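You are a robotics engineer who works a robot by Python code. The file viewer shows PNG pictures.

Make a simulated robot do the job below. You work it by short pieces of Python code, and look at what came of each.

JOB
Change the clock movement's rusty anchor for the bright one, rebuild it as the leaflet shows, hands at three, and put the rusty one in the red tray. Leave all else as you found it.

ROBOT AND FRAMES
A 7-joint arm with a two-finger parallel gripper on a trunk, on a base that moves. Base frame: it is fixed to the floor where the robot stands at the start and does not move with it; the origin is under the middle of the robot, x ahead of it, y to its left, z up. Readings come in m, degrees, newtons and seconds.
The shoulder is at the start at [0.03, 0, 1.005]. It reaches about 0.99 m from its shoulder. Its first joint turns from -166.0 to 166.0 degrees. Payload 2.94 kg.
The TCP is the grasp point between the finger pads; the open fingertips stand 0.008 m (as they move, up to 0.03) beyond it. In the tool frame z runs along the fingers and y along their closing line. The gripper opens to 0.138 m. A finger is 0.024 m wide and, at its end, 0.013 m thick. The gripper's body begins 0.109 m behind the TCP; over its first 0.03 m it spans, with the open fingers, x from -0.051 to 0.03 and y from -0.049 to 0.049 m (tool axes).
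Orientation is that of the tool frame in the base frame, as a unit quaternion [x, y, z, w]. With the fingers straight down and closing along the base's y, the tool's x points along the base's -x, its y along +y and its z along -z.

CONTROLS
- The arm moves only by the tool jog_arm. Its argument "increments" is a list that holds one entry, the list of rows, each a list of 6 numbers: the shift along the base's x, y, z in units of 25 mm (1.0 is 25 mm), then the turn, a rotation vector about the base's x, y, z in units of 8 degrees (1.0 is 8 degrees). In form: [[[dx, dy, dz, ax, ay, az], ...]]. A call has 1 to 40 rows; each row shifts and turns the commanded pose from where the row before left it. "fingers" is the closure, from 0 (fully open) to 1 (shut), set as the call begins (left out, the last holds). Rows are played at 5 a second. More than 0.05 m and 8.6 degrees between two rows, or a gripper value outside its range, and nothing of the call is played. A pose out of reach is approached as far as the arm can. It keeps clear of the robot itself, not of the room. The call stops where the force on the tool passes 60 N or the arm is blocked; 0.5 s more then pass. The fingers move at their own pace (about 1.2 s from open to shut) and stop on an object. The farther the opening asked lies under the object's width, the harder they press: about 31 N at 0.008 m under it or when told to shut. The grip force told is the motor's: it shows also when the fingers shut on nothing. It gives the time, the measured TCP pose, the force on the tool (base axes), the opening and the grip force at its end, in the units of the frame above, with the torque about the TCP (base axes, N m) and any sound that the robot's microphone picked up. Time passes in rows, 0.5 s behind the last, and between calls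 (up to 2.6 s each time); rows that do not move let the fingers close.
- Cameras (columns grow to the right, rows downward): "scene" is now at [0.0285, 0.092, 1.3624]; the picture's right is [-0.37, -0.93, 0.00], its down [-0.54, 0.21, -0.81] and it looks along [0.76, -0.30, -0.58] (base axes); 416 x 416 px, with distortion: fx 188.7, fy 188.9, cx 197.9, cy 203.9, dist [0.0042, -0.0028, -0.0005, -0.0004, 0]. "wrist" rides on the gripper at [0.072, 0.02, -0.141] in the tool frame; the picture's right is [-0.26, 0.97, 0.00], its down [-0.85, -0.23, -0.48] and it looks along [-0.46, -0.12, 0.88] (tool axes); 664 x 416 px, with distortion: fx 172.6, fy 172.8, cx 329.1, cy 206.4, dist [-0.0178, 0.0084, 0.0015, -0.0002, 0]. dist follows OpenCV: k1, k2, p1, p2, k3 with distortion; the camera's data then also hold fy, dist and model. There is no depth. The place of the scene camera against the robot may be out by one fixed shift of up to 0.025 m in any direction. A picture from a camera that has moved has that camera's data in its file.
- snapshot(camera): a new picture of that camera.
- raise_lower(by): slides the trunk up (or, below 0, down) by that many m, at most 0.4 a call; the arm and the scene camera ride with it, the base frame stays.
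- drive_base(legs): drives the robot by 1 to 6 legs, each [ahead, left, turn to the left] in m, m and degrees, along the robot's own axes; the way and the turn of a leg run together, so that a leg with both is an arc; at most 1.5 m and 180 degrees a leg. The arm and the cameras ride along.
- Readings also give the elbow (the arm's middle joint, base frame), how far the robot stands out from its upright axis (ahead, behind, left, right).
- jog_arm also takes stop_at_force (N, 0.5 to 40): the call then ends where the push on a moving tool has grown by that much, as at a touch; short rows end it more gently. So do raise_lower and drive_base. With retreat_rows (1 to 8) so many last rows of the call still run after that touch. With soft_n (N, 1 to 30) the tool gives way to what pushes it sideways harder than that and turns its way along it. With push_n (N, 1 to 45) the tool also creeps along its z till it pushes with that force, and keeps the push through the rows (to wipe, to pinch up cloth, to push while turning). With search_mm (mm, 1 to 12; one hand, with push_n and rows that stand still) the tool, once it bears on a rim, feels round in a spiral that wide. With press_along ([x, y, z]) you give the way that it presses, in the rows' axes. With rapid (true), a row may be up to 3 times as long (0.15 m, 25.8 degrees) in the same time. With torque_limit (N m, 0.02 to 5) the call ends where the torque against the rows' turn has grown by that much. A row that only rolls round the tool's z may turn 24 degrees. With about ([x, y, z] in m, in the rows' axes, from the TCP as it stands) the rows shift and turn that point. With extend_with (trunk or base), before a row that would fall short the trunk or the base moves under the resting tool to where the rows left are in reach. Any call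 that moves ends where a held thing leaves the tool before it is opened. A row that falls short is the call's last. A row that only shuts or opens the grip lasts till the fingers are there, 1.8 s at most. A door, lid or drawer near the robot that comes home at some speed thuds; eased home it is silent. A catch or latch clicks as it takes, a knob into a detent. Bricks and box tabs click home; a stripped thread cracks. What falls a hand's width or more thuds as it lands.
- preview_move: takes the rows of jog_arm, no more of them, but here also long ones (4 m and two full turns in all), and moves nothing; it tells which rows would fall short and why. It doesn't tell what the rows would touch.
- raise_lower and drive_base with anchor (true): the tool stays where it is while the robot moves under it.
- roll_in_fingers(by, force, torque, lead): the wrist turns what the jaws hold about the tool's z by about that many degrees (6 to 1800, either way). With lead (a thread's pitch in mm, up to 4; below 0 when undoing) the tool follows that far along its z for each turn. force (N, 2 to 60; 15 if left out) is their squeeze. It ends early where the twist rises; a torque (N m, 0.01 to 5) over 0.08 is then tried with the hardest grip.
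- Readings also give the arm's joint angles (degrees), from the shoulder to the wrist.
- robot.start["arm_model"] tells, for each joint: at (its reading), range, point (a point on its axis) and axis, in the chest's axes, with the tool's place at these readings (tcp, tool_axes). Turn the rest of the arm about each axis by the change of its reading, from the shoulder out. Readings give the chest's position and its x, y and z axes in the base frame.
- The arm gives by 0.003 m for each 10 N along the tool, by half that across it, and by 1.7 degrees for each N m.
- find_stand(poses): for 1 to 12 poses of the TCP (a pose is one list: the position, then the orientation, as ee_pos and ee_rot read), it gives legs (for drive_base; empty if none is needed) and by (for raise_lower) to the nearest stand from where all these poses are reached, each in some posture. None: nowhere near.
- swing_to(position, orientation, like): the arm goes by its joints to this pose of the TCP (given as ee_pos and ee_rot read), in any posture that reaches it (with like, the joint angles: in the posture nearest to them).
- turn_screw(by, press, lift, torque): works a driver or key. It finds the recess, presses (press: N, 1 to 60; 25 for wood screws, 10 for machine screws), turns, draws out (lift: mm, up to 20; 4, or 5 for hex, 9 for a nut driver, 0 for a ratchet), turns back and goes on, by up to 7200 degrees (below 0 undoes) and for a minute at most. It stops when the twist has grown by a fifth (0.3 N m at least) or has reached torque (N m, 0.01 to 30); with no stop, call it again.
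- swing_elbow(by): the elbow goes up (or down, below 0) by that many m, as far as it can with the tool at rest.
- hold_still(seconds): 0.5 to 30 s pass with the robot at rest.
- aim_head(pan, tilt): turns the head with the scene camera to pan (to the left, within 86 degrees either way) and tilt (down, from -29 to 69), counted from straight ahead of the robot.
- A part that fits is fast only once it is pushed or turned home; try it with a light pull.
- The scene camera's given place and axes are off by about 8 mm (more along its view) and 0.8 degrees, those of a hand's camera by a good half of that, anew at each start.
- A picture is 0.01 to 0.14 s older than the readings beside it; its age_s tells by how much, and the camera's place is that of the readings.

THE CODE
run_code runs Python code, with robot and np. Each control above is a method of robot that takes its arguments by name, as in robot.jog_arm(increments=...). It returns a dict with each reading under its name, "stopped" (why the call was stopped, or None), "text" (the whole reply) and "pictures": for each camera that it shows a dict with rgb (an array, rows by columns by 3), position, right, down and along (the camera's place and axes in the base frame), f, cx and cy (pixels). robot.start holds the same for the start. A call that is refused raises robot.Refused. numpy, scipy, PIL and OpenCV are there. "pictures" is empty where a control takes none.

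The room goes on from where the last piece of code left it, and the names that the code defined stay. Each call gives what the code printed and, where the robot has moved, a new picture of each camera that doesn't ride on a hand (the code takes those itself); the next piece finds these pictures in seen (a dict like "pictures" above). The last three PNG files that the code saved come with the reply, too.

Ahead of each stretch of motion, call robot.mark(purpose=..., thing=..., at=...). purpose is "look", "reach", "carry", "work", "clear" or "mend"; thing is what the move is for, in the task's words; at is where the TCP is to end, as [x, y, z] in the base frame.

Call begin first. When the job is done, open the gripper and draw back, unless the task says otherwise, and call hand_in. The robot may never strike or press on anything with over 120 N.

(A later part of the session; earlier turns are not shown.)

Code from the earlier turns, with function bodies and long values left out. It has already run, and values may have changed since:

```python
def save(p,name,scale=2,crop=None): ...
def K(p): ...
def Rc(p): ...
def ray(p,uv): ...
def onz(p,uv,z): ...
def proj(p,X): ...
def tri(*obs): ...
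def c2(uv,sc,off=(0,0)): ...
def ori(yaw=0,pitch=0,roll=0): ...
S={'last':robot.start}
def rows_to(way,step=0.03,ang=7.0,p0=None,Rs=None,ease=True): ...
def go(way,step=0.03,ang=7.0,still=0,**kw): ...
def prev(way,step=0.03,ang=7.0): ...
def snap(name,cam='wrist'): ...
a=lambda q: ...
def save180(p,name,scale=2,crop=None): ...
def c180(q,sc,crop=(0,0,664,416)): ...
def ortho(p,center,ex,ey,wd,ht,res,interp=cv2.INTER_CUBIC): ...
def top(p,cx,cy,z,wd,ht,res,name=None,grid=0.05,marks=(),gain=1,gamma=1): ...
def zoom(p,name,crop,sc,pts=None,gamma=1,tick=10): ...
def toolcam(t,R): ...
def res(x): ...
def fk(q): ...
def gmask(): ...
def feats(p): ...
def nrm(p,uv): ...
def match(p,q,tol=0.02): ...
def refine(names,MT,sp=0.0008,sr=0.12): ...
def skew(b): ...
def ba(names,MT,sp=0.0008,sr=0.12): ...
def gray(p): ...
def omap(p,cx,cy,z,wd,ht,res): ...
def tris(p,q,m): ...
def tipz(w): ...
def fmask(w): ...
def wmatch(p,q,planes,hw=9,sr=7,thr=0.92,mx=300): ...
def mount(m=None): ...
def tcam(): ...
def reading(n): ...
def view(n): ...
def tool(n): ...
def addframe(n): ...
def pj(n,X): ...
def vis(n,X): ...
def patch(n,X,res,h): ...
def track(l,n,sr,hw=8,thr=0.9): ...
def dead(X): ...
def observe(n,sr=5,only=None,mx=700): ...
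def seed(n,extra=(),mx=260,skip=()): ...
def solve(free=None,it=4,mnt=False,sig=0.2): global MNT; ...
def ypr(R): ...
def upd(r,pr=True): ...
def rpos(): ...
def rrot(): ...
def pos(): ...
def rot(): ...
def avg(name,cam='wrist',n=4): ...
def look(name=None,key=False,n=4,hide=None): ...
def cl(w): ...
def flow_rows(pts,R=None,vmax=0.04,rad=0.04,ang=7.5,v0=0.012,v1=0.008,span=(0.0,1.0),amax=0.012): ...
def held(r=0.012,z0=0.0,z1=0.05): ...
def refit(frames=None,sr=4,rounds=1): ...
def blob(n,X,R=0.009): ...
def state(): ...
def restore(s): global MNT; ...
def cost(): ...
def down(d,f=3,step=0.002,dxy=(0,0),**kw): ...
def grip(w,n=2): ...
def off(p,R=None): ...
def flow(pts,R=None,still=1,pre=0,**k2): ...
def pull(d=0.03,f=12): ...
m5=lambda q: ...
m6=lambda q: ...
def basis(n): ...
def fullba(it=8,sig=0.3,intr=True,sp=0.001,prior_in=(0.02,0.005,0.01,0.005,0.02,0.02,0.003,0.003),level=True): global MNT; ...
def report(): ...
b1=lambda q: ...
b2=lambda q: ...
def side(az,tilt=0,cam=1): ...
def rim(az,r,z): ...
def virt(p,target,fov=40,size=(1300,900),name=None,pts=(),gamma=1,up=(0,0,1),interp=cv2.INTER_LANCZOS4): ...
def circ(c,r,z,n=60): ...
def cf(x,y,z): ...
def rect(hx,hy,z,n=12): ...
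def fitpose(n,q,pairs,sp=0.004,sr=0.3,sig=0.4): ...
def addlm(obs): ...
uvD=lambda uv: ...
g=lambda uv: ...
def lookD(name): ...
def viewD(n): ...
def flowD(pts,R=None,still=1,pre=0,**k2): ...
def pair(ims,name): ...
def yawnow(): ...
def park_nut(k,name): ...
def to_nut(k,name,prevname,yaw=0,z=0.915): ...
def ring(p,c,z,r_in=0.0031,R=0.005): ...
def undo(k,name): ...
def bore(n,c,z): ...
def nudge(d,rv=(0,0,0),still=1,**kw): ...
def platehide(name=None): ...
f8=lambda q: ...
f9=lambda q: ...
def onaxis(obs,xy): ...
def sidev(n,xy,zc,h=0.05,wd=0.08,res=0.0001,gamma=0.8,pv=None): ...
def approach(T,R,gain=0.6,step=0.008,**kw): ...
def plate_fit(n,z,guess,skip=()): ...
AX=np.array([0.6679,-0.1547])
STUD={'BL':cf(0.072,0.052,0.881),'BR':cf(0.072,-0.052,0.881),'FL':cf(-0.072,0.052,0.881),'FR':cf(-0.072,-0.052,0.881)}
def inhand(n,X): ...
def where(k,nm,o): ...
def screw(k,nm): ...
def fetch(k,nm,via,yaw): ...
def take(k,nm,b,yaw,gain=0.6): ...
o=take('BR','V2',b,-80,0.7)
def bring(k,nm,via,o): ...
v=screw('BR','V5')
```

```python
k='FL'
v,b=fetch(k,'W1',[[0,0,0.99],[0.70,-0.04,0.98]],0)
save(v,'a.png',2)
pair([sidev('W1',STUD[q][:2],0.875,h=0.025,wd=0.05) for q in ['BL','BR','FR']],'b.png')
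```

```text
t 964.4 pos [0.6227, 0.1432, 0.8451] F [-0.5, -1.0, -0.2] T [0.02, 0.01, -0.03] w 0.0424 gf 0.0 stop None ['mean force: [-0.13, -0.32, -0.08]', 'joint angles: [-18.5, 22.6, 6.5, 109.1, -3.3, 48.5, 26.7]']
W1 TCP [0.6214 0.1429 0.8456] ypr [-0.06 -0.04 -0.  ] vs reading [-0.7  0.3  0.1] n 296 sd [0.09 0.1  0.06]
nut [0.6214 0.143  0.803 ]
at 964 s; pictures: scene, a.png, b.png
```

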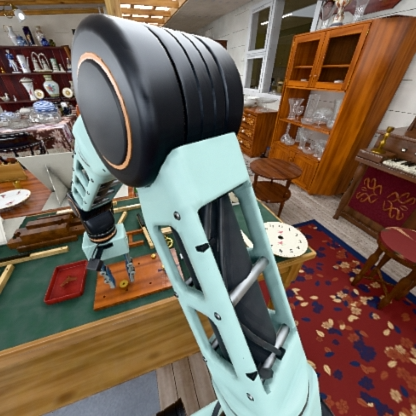

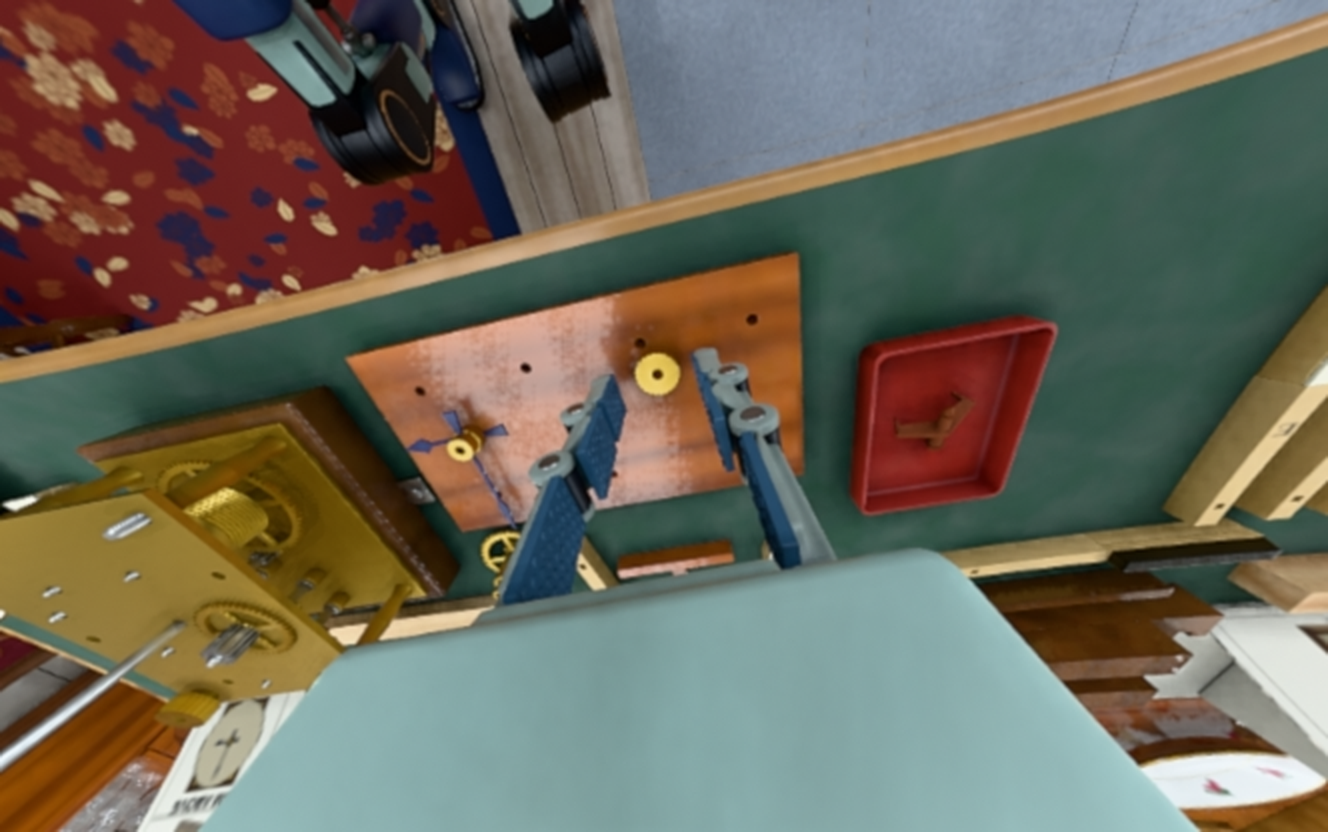

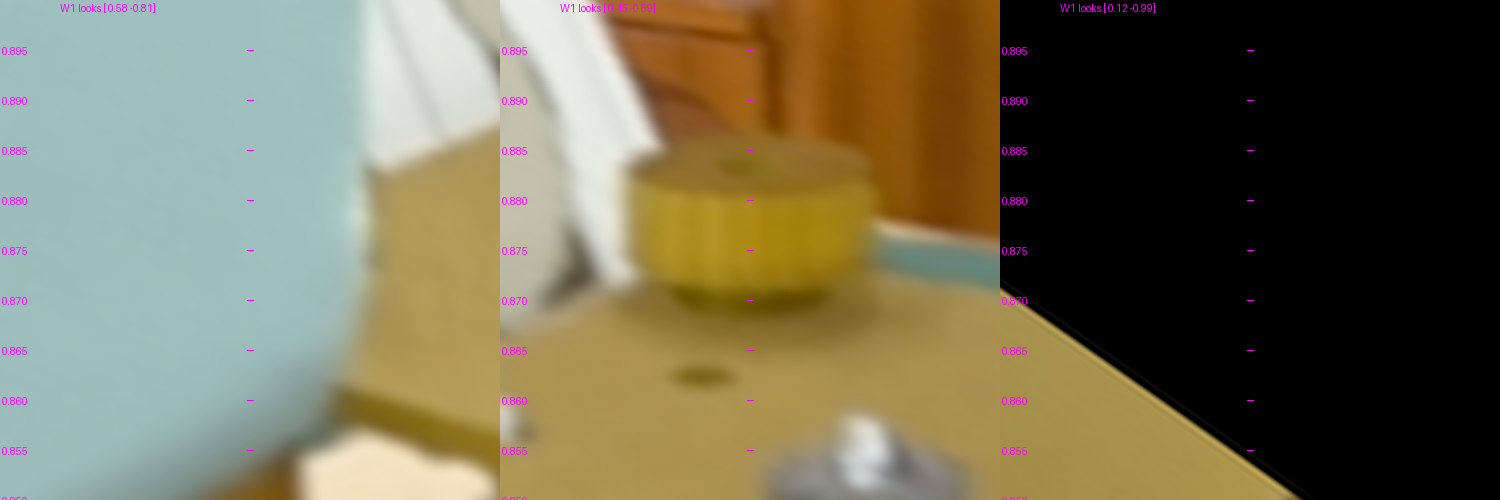

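```python
o=take('FL','W2',b,0,0.7)
if np.hypot(o[0],o[1])<0.0012 and 0.023<S['last']['grip_width']<0.027:
    e=bring('FL','W3',[[0.608,0.03,0.965]],o)
    save(view('W3'),'a.png',2)
```

```text
t 965.4 pos [0.6208, 0.1429, 0.826] F [0.1, 0.3, -0.4] T [0.03, 0.02, -0.03] w 0.0424 gf 0.2 stop None ['joint angles: [-18.8, 24.4, 6.3, 110.1, -3.6, 45.8, 27.1]']
t 966.4 pos [0.6208, 0.143, 0.8259] F [0.3, 0.6, -0.8] T [-0.01, -0.02, 0.0] w 0.026 gf 31.1 stop None ['mean force: [-0.2, -0.08, 0.09]', 'joint angles: [-18.8, 24.4, 6.3, 110.1, -3.6, 45.8, 27.1]']
W2 TCP [0.6205 0.1433 0.8263] ypr [-0.08 -0.05 -0.01] vs reading [-0.2  0.2  0.2] n 275 sd [0.08 0.1  0.05]
nut [0.6215 0.1432 0.803 ] in hand [-0.001  -0.0001  0.0233]
t 969.5 pos [0.5993, -0.0997, 0.924] F [0.5, -0.7, 0.9] T [0.01, 0.0, 0.01] w 0.026 gf 30.1 stop None ['mean force: [-0.02, 0.55, -0.66]', 'joint angles: [3.2, 7.9, -5.6, 114.8, 0.9, 57.4, -9.3]']
W3 TCP [ 0.5983 -0.0993  0.924 ] ypr [-0.07 -0.03 -0.03] vs reading [-0.5  0.3 -0.5] n 579 sd [0.05 0.08 0.04]
nut [ 0.5996 -0.0994  0.9007] in hand [-0.0013 -0.0002  0.0233] to stud mm [-0.43  0.98]
at 970 s; pictures: scene, a.png
```

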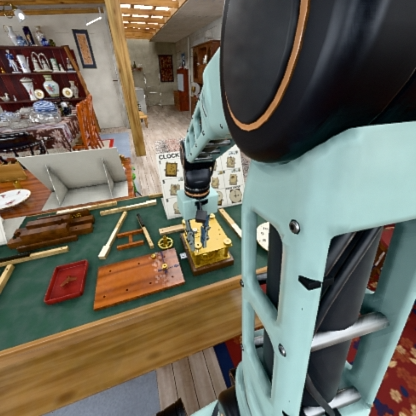

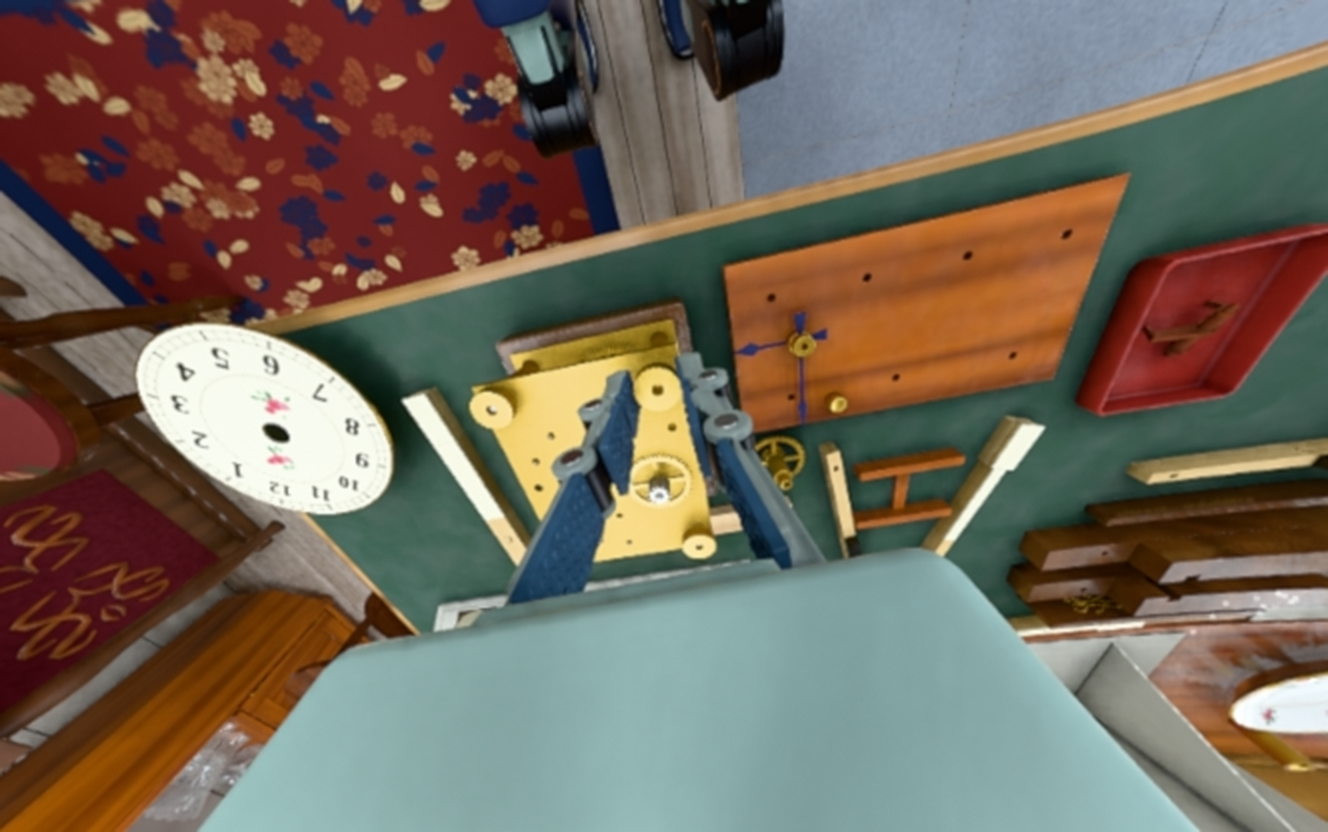

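```python
down(0.0165,f=3,step=0.0015,dxy=(-0.0001,0.0009))
e=where('FL','W4',o)
zoom(view('W4'),'a.png',(290,160,370,230),8)
```

```text
t 972.5 pos [0.5976, -0.0984, 0.9103] F [0.3, -0.6, -0.3] T [-0.07, 0.03, 0.0] w 0.026 gf 30.7 stop stopped in row 11: the force on the tool changed by as much as was asked; the commanded pose now lies on the row's line, as far along as the tool got ['joint angles: [3.1, 8.9, -5.5, 116.0, 1.0, 55.1, -9.1]', "stopped in row 11: the force on the tool changed by as much as was asked; the commanded pose now lies on the row's line, as far along as the tool got"]
W4 TCP [ 0.5981 -0.0982  0.9104] ypr [-0.08 -0.09 -0.09] vs reading [ 0.4  0.1 -0.1] n 616 sd [0.05 0.08 0.04]
nut [ 0.5993 -0.0984  0.8871] in hand [-0.0013 -0.0001  0.0233] to stud mm [-0.14 -0.08]
at 972 s; pictures: scene, a.png
```

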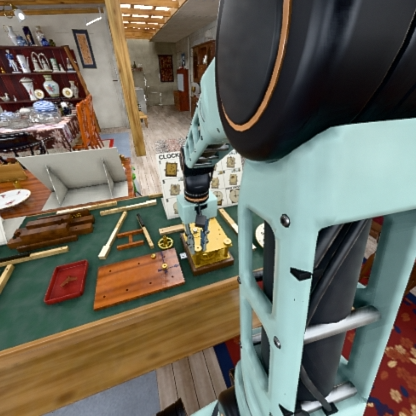

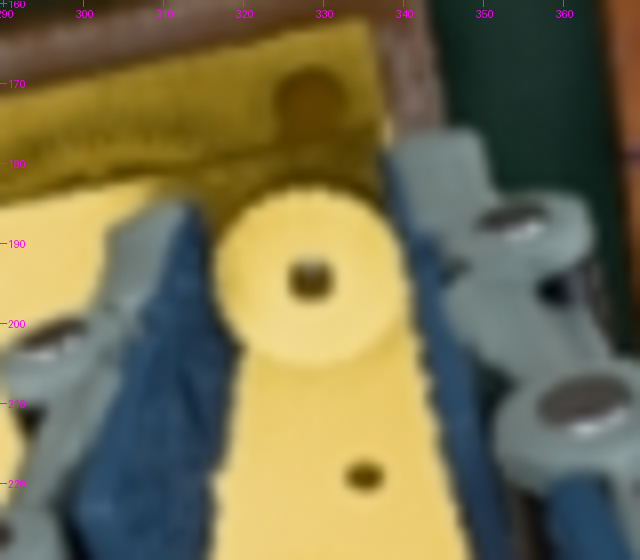

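```python
v=screw('FL','W5')
print(S['last']['text'])
save(v,'a.png',2); zoom(v,'b.png',(290,160,370,230),8)
```

```text
t 1037.6 pos [0.5978, -0.0974, 0.9062] F [0.0, -0.2, -0.1] T [-0.02, 0.01, 0.0] w 0.0386 gf 0.0 stop None ['mean force: [-0.31, -0.15, 0.02]', 'joint angles: [-10.9, 9.5, -20.2, 116.8, 3.1, 54.0, 159.3]', 'fingers rolled: 1250.0', 'strokes: 8']
t 1068.4 pos [0.5989, -0.0986, 0.9048] F [-0.4, 0.3, -0.6] T [0.03, 0.0, 0.01] w 0.0393 gf 0.0 stop the twist at the wrist rose to the torque asked for ['mean force: [-0.05, 0.16, 0.01]', 'joint angles: [3.9, 9.3, -4.3, 116.6, 0.1, 54.1, 3.6]', 'fingers rolled: 224.0', 'strokes: 4', 'stopped: the twist at the wrist rose to the torque asked for']
W5 TCP [ 0.5984 -0.0979  0.9046] ypr [-11.85  -0.04  -0.61] vs reading [-0.4  0.6 -1.1] n 526 sd [0.05 0.09 0.05]
time: 1068.4
ee_pos: [0.5989, -0.0986, 0.9048]
ee_rot: [0.103, 0.995, -0.005, 0.0]
contact_force: [-0.4, 0.3, -0.6]
mean force: [-0.05, 0.16, 0.01]
torque: [0.03, 0.0, 0.01]
grip_width: 0.0393
finger_force: 0.0
joint angles: [3.9, 9.3, -4.3, 116.6, 0.1, 54.1, 3.6]
elbow: [0.2962, -0.0514, 1.3544]
trunk travel left (down, up): [-0.225, 0.229]
robot x, y, heading: [0.175, -0.0385, 0.0]
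stands out: [0.475, 0.283, 0.283, 0.283]
chest position: [0.1761, -0.0401, 1.005]
chest axes: [[1.0, -0.0016, 0.0], [0.0016, 1.0, 0.0], [0.0, 0.0, 1.0]]
head pan, tilt: [-21.6, 35.4]
fingers rolled: 224.0
strokes: 4
stopped: the twist at the wrist rose to the torque asked for
at 1068 s; pictures: scene, a.png, b.png
```

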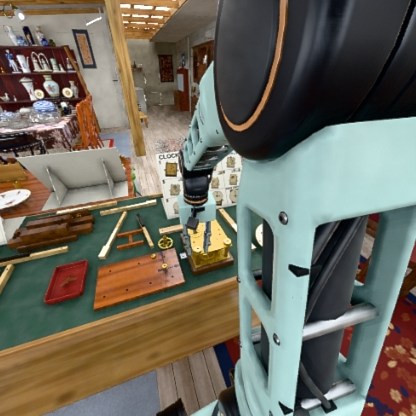

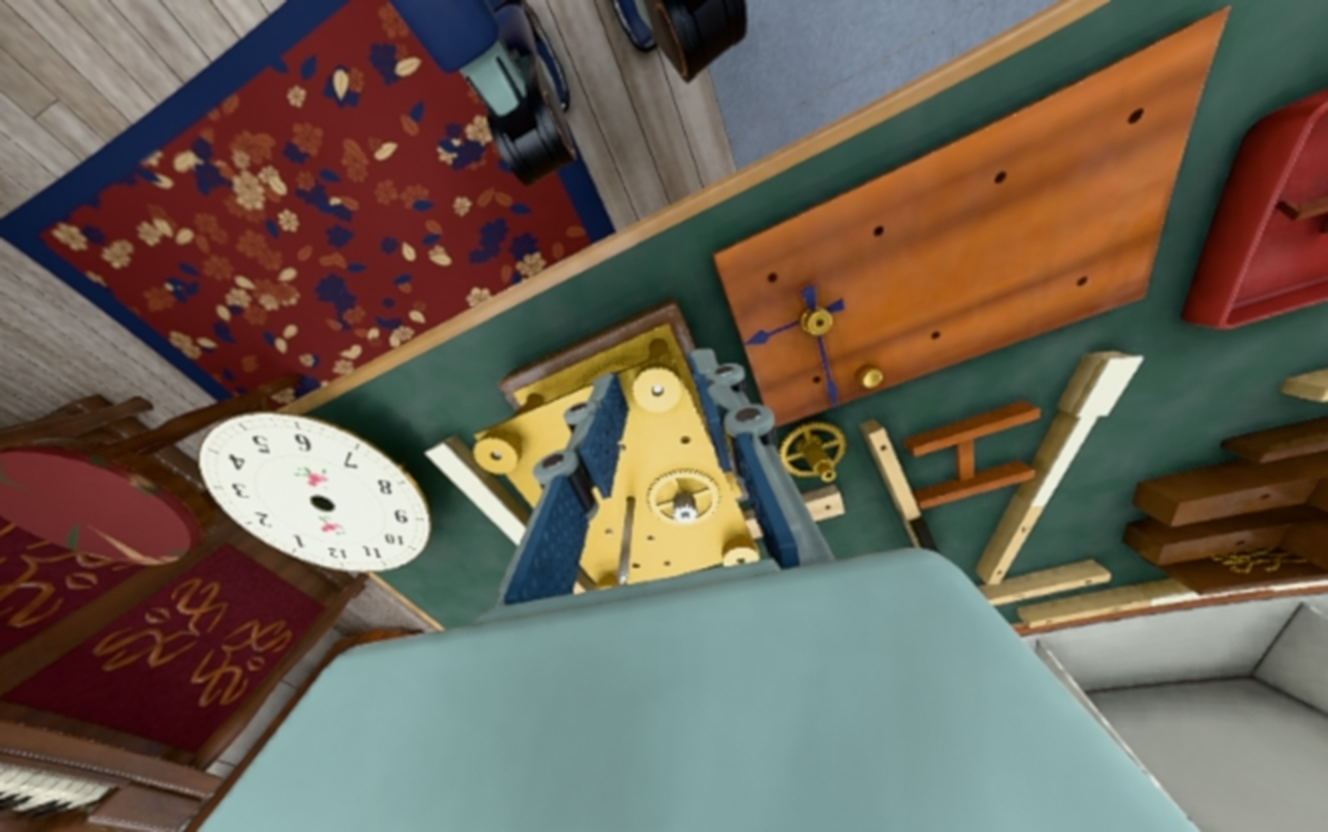

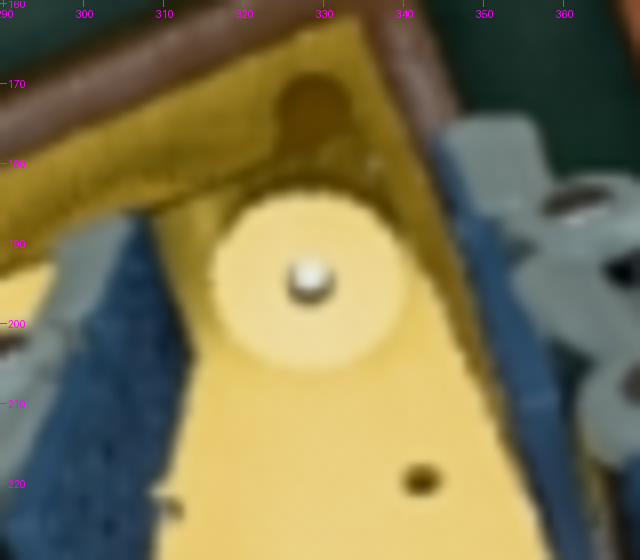

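```python
pair([zoom(view(n),None,(270,130,390,250),5) for n in ['H1','H2','H3']],'a.png')
pair([zoom(view(n),None,(270,130,390,250),5) for n in ['H4','H5','H6']],'b.png')
pair([sidev(n,[0.758,-0.0225],0.80,h=0.04,wd=0.07,res=0.00013) for n in ['U1','T1','W5']],'c.png')
```

```text
at 1068 s; pictures: a.png, b.png, c.png
```

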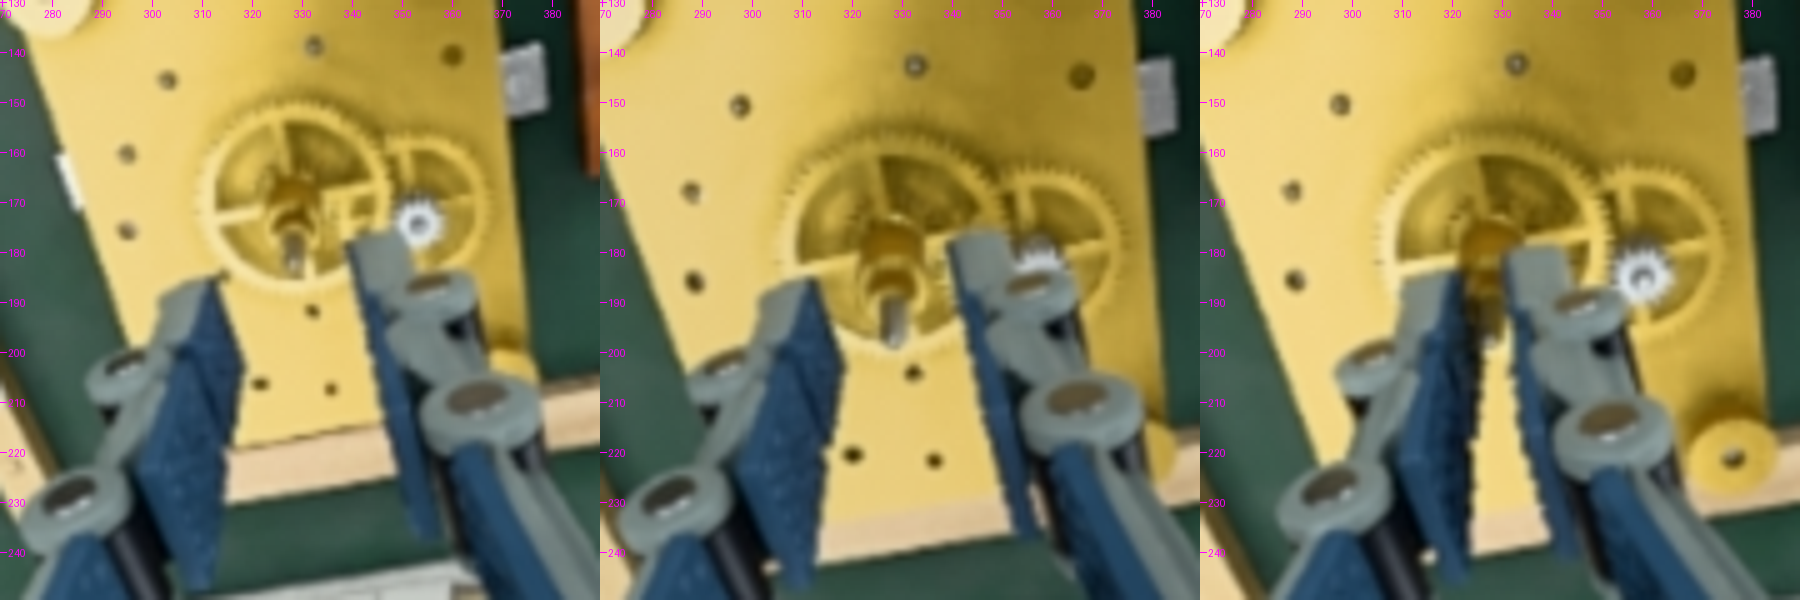

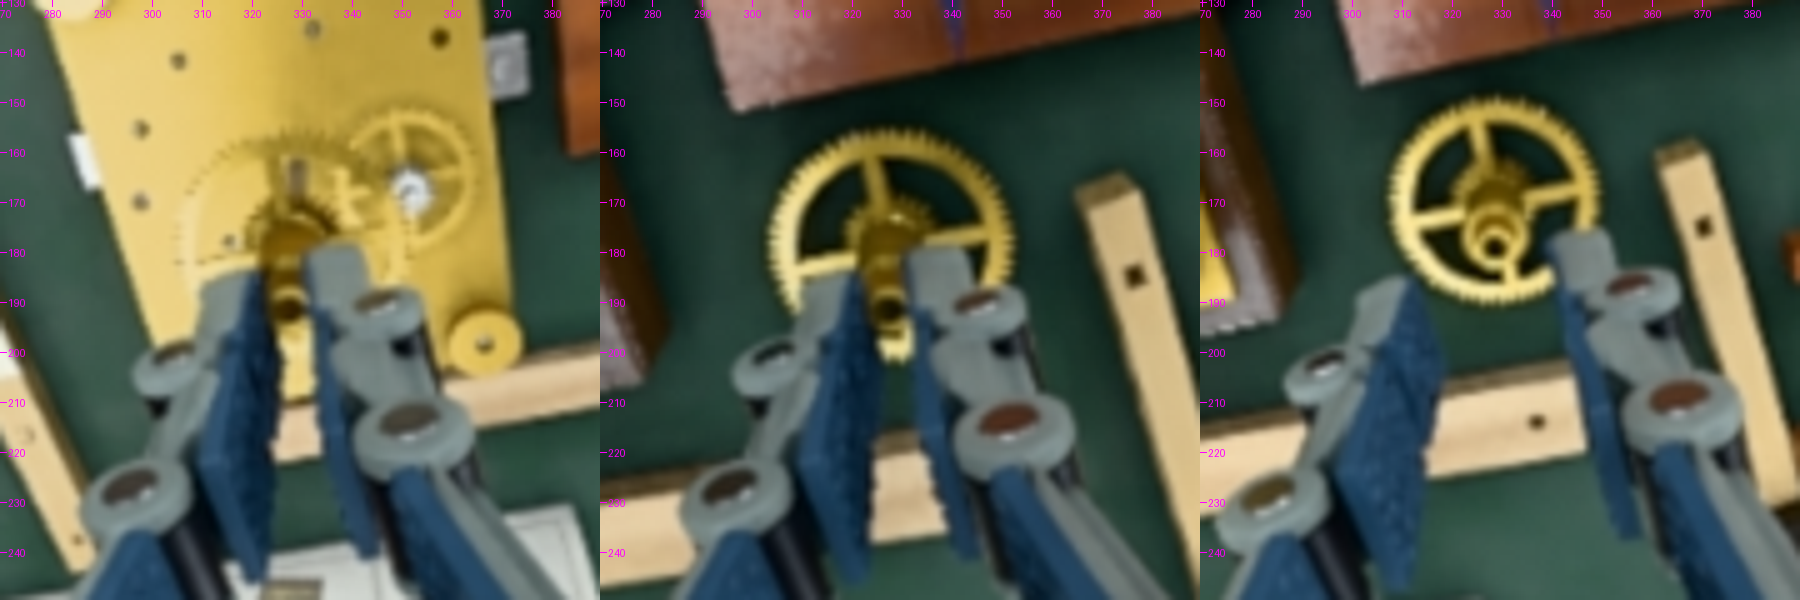

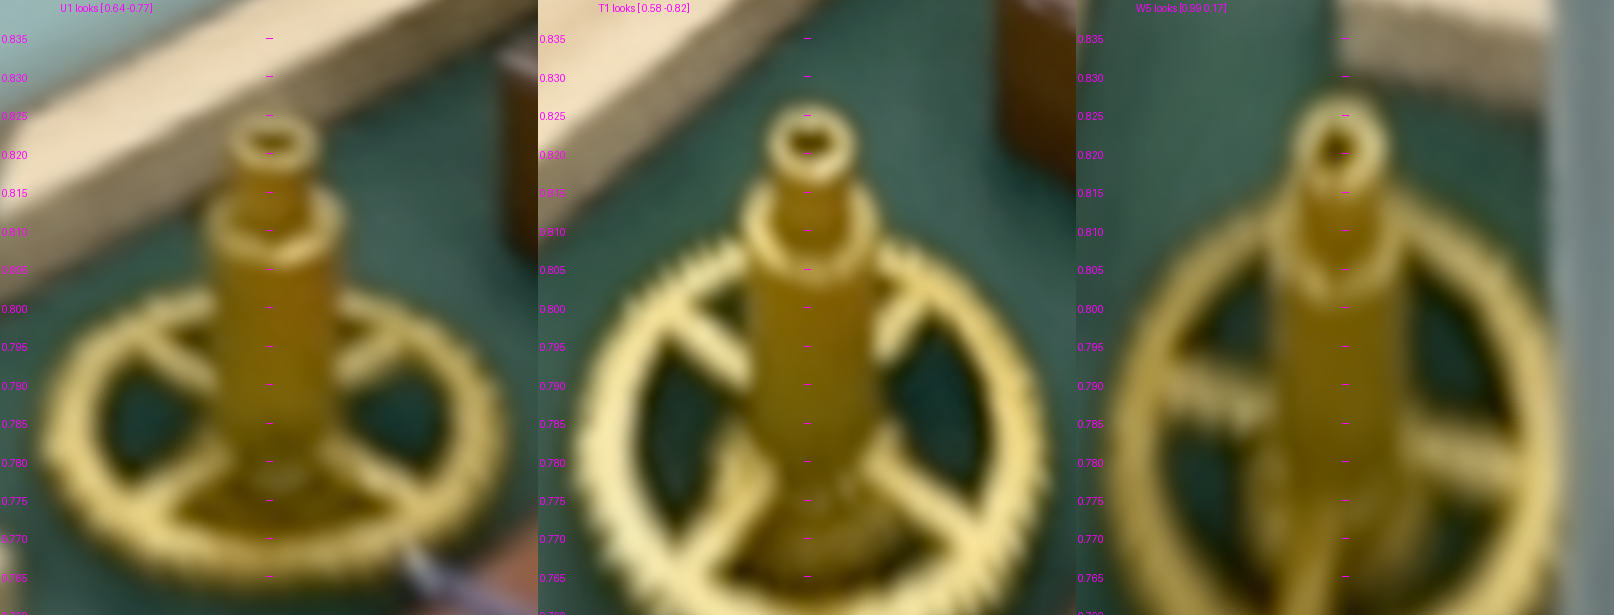

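```python
obs=[]
for n in ['T1','W5','H6','V5','U5','T3','W3']:
    b=blob(n,[0.758,-0.0225,0.8213],0.003) if False else None
def hole(n,X,R=0.0032,res=0.00015):
    X=np.array(X,float)
    for it in range(3):
        h=int(0.005/res); g=np.arange(-h,h+1)*res; P=patch(n,X,res,h); rr=np.hypot(g[None],g[:,None])
        ring=np.median(P[(rr>0.0036)&(rr<0.0046)]); w=np.clip(ring-P-0.3*(ring-P[rr<R].min()),0,None)*(rr<R)
        X=X+[(w*g[None]).sum()/w.sum(),(w*g[:,None]).sum()/w.sum(),0]
    return X
for n in ['T1','W5','H6','V5','U5','T3','U1','V4']:
    X=hole(n,[0.758,-0.0225,0.8213]); print(n,X); obs.append((view(n),proj(view(n),X[None])[0]))
CN,res_=tri(*obs); print(CN,res_)
robot.mark(purpose='reach',thing='cannon pinion with hour wheel',at=[float(CN[0]),float(CN[1]),0.8463])
p=pos()
flow([[p[0],p[1],0.965],[0.70,-0.03,0.958],[CN[0],CN[1],0.93],[CN[0],CN[1],0.868]],ori(0),span=(0.12,0.8),fingers=cl(0.032),v1=0.005,still=2)
v=look('X1'); print(hole('X1',CN))
save(v,'a.png',2)
pair([sidev('X1',STUD[q][:2],0.875,h=0.025,wd=0.05) for q in ['BL','BR','FL']],'b.png')
```

```text
T1 [ 0.7579 -0.0228  0.8213]
W5 [ 0.7569 -0.0214  0.8213]
H6 [ 0.7569 -0.0219  0.8213]
V5 [ 0.7569 -0.0214  0.8213]
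U5 [ 0.7572 -0.0211  0.8213]
T3 [ 0.7567 -0.0215  0.8213]
U1 [ 0.7579 -0.0231  0.8213]
V4 [ 0.7569 -0.0211  0.8213]
[ 0.7567 -0.0217  0.8221] [0.5, 0.5, 0.1, 0.1, 0.2, 0.2, 0.2, 0.1]
t 1071.1 pos [0.7584, -0.0231, 0.8675] F [0.4, 1.4, -0.7] T [0.03, -0.03, 0.01] w 0.0319 gf 0.2 stop None ['mean force: [0.07, -0.36, -0.38]', 'joint angles: [-1.3, 34.0, 0.8, 85.7, -0.4, 60.2, 2.3]']
X1 TCP [ 0.7569 -0.0228  0.8671] ypr [-0.24  0.02  0.06] vs reading [-0.5  0.  -0.9] n 339 sd [0.07 0.07 0.05]
[ 0.7567 -0.0218  0.8221]
at 1071 s; pictures: scene, a.png, b.png
```

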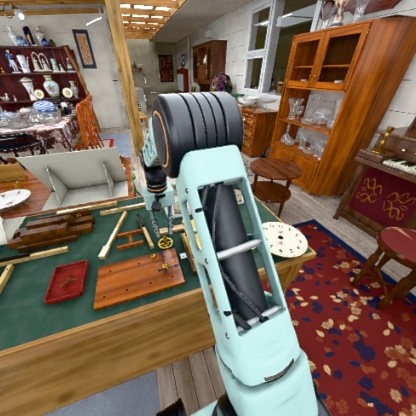

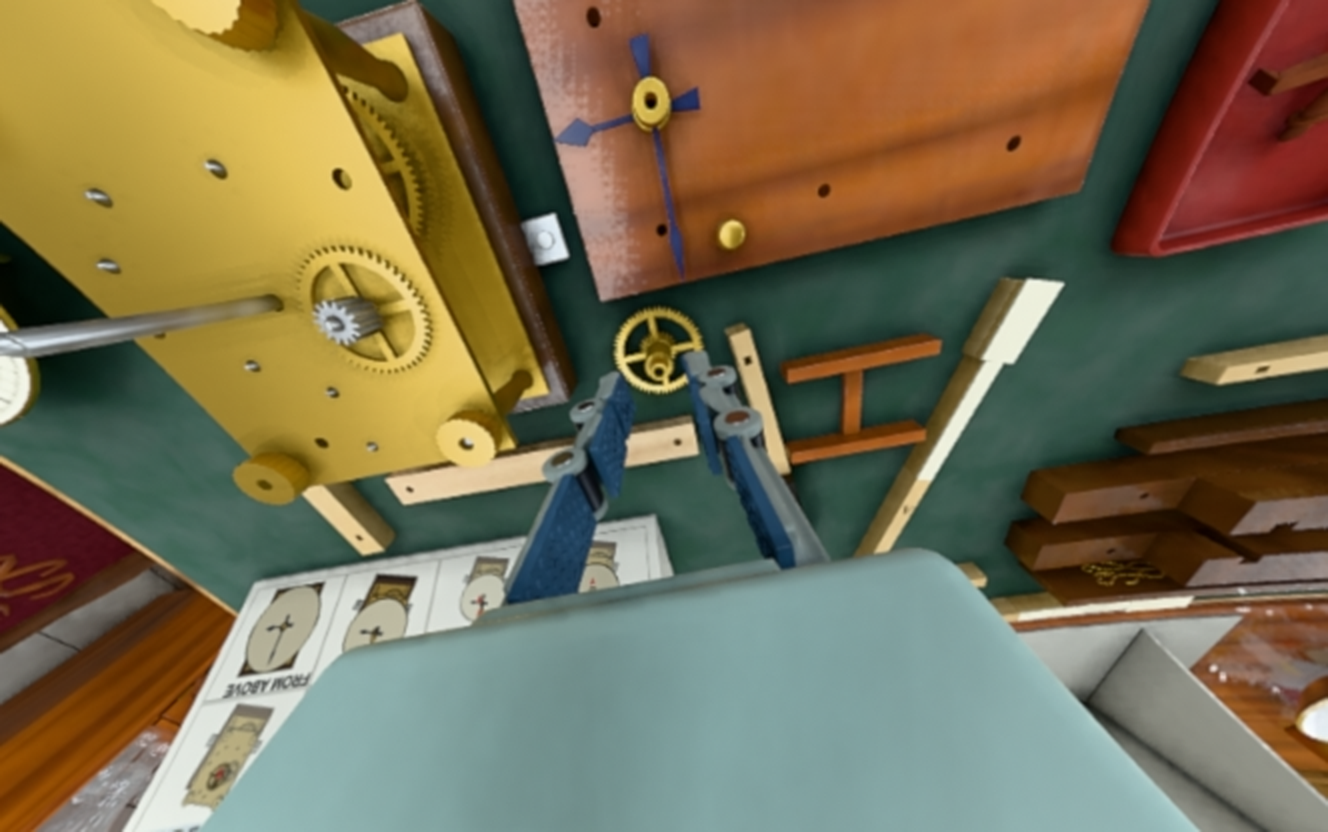

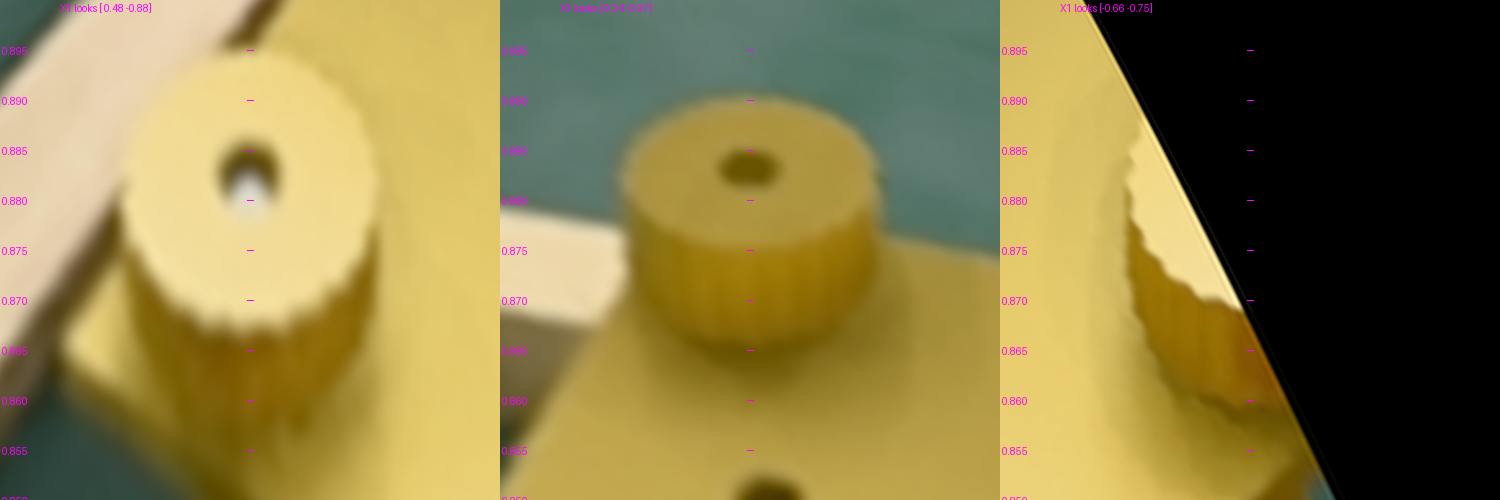

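```python
approach([0.7570,-0.0218,0.8468],ori(0),gain=0.8,still=0)
upd(robot.jog_arm(increments=[[[0.]*6]*2],fingers=1.0))
v=look('X2'); t,R=tool('X2')
X=hole('X2',CN); oc=R.T@(X-t); print(X,oc)
for n in ['H4','H5']:
    t_,R_=tool(n); X_=hole(n,t_+R_@[0.002,0,0.0242]); print(n,R_.T@(X_-t_))
pair([zoom(view(n),None,(290,140,370,220),8) for n in ['X2','H5']],'a.png')
```

```text
t 1072.0 pos [0.7581, -0.0217, 0.8467] F [0.1, 0.7, 0.2] T [0.02, 0.07, 0.01] w 0.0319 gf 0.1 stop None ['joint angles: [-1.5, 35.5, 0.8, 86.9, -0.5, 57.6, 2.5]']
t 1073.0 pos [0.7581, -0.0216, 0.8471] F [0.2, 0.5, 0.1] T [-0.02, -0.02, -0.01] w 0.0105 gf 31.2 stop None ['mean force: [0.24, 0.08, -0.2]', 'joint angles: [-1.4, 35.5, 0.8, 86.9, -0.4, 57.6, 2.5]']
X2 TCP [ 0.7571 -0.0214  0.8469] ypr [-0.23  0.08  0.09] vs reading [-1.3  0.2 -0.5] n 359 sd [0.05 0.06 0.04]
[ 0.7566 -0.0219  0.8221] [ 0.0006 -0.0005  0.0248]
H4 [ 0.0021 -0.0004  0.0242]
H5 [ 0.0021 -0.0002  0.0242]
at 1073 s; pictures: scene, a.png
```

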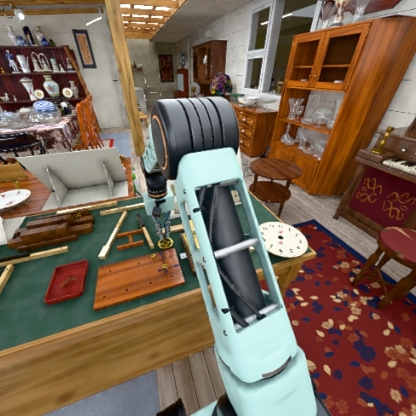

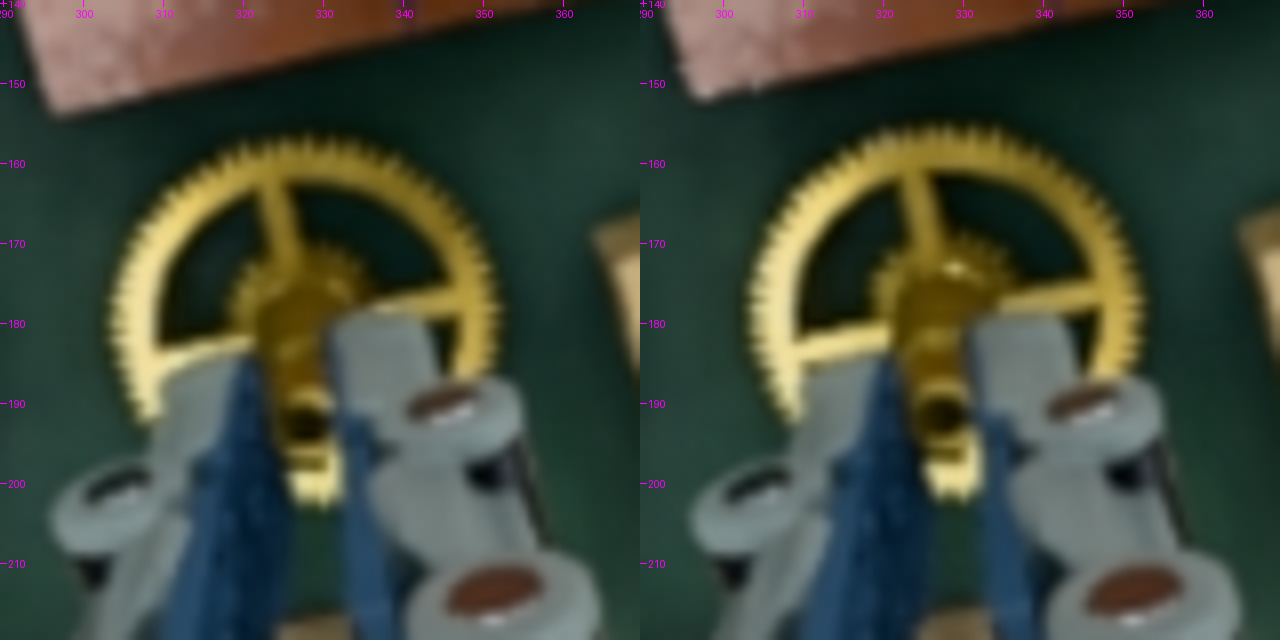

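```python
ims=[top(view(n),0.668,-0.155,0.9324,0.024,0.024,0.00008,None,grid=0.005,marks=[(AX[0],AX[1],0.0025)]) for n in ['V5','V4','T7','W5','U5']]
pair(ims,'a.png')
ims=[sidev(n,AX[:2],0.905,h=0.04,wd=0.03,res=0.0001) for n in ['X1','W1','W5','T7','V4']]
pair(ims,'b.png')
```

```text
at 1073 s; pictures: a.png, b.png
```

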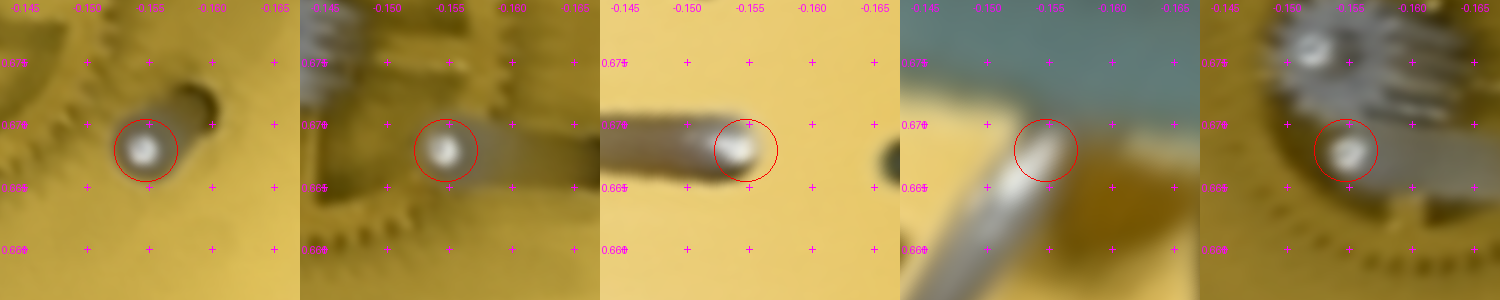

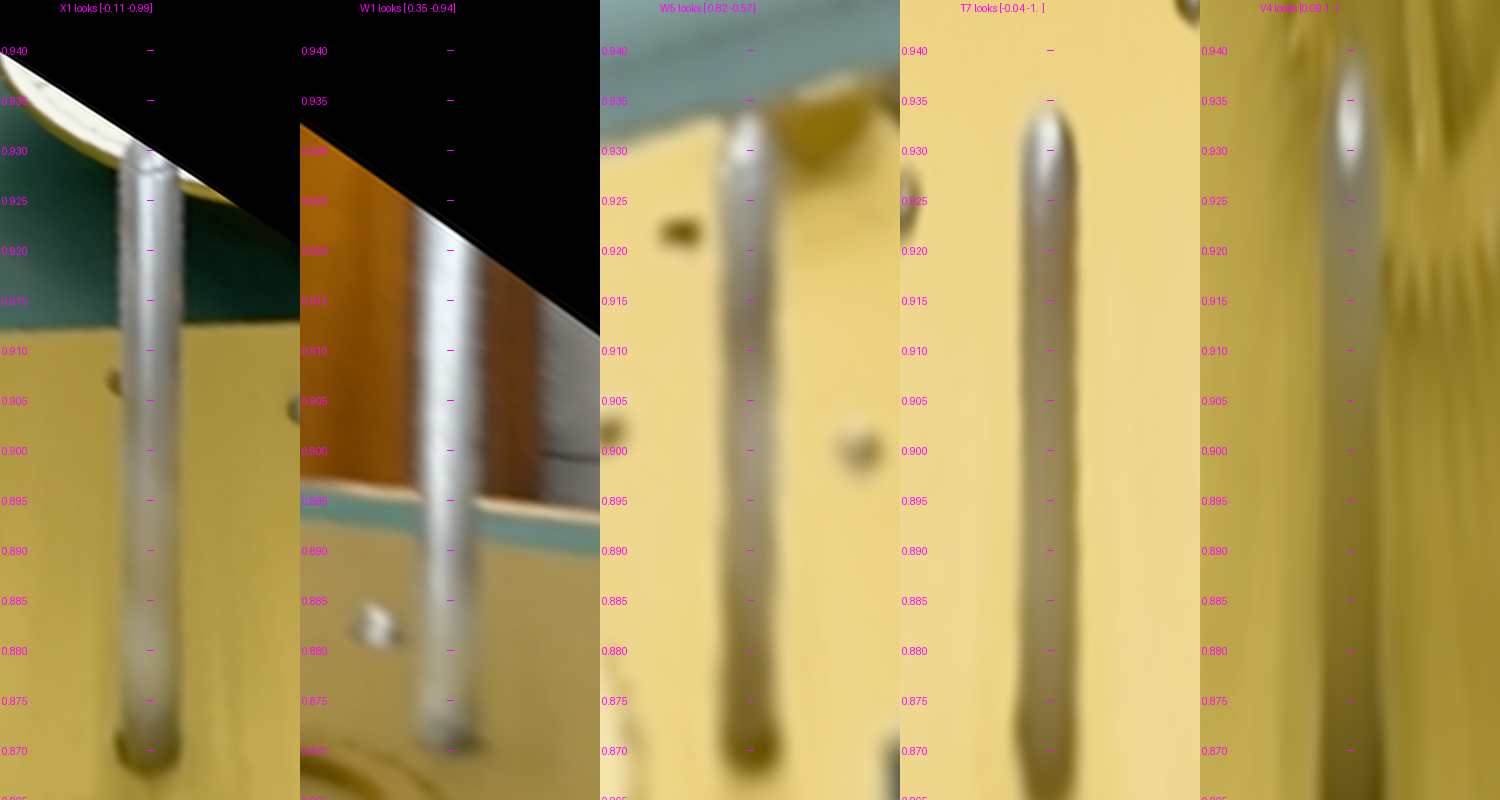

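```python
TC=np.array([0.6685,-0.1544]); p=pos()
robot.mark(purpose='carry',thing='cannon pinion with hour wheel',at=[0.6685,-0.1544,0.941])
flow([[p[0],p[1],1.035],[TC[0],TC[1],1.04],[TC[0],TC[1],1.011]],ori(0),v0=0.006,v1=0.003,amax=0.009,vmax=0.032,rad=0.06,still=2)
t=pos()
hide=[np.array(circ(t,0.034,t[2]-0.064)+circ(t,0.012,t[2]-0.02))]
v=look('X3',hide=hide); t,R=tool('X3'); X=hole('X3',t+R@oc); print(X,R.T@(X-t))
pair([zoom(view(n),None,(290,140,370,220),8) for n in ['X3','X2']],'a.png')
```

```text
t 1076.6 pos [0.6691, -0.1545, 1.0098] F [0.2, -0.1, -1.2] T [-0.01, -0.01, 0.02] w 0.0105 gf 30.9 stop None ['mean force: [0.26, -0.48, -0.98]', 'joint angles: [10.9, 15.4, -3.2, 90.0, 0.7, 74.6, -14.6]']
X3 TCP [ 0.6687 -0.1539  1.0108] ypr [ 0.26 -0.04 -0.26] vs reading [-0.2  1.2  0. ] n 554 sd [0.06 0.08 0.05]
[ 0.6684 -0.1541  0.986 ] [ 0.0003 -0.0001  0.0248]
at 1077 s; pictures: scene, a.png
```

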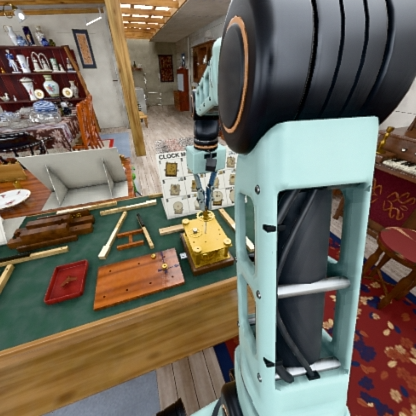

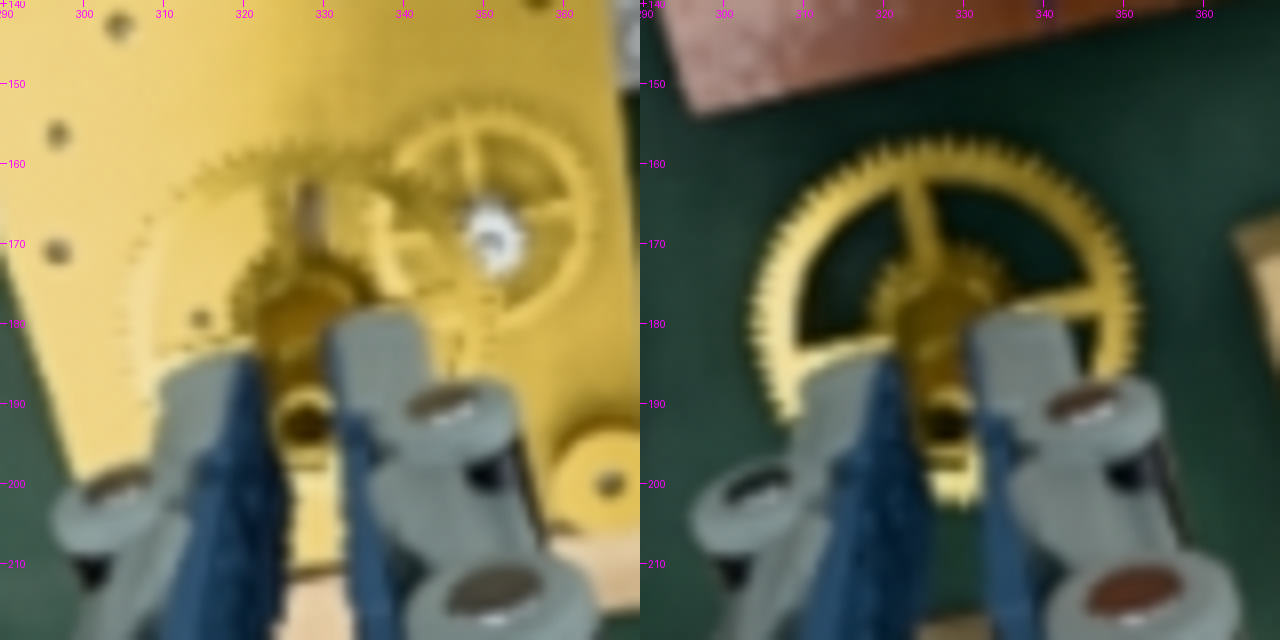

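```python
rows=[[-0.0003/0.025,-0.0003/0.025,-0.003/0.025,0,0,0]]+[[0,0,-0.003/0.025,0,0,0]]*3+[[0,0,-0.005/0.025,0,0,0]]*8+[[0,0,-0.003/0.025,0,0,0]]*2+[[0,0,-0.002/0.025,0,0,0]]*8
print(sum(r[2] for r in rows)*0.025)
upd(robot.jog_arm(increments=[rows],stop_at_force=4))
t=pos(); hide=[np.array(circ(t,0.034,t[2]-0.064)+circ(t,0.012,t[2]-0.02))]
v=look('X4',hide=hide); t,R=tool('X4')
pair([zoom(view(n),None,(290,140,380,220),8) for n in ['X4','H3']],'a.png')
```

```text
-0.074
t 1081.5 pos [0.6681, -0.1541, 0.941] F [0.8, 0.2, 0.5] T [-0.01, 0.02, -0.03] w 0.0105 gf 31.2 stop stopped in row 22: the force on the tool changed by as much as was asked; the commanded pose now lies on the row's line, as far along as the tool got ['joint angles: [11.0, 18.2, -3.2, 97.8, 0.9, 64.0, -14.7]', "stopped in row 22: the force on the tool changed by as much as was asked; the commanded pose now lies on the row's line, as far along as the tool got"]
X4 TCP [ 0.668  -0.154   0.9412] ypr [ 0.25 -0.01 -0.26] vs reading [-0.9  0.3 -0.3] n 532 sd [0.04 0.06 0.03]
at 1082 s; pictures: scene, a.png
```

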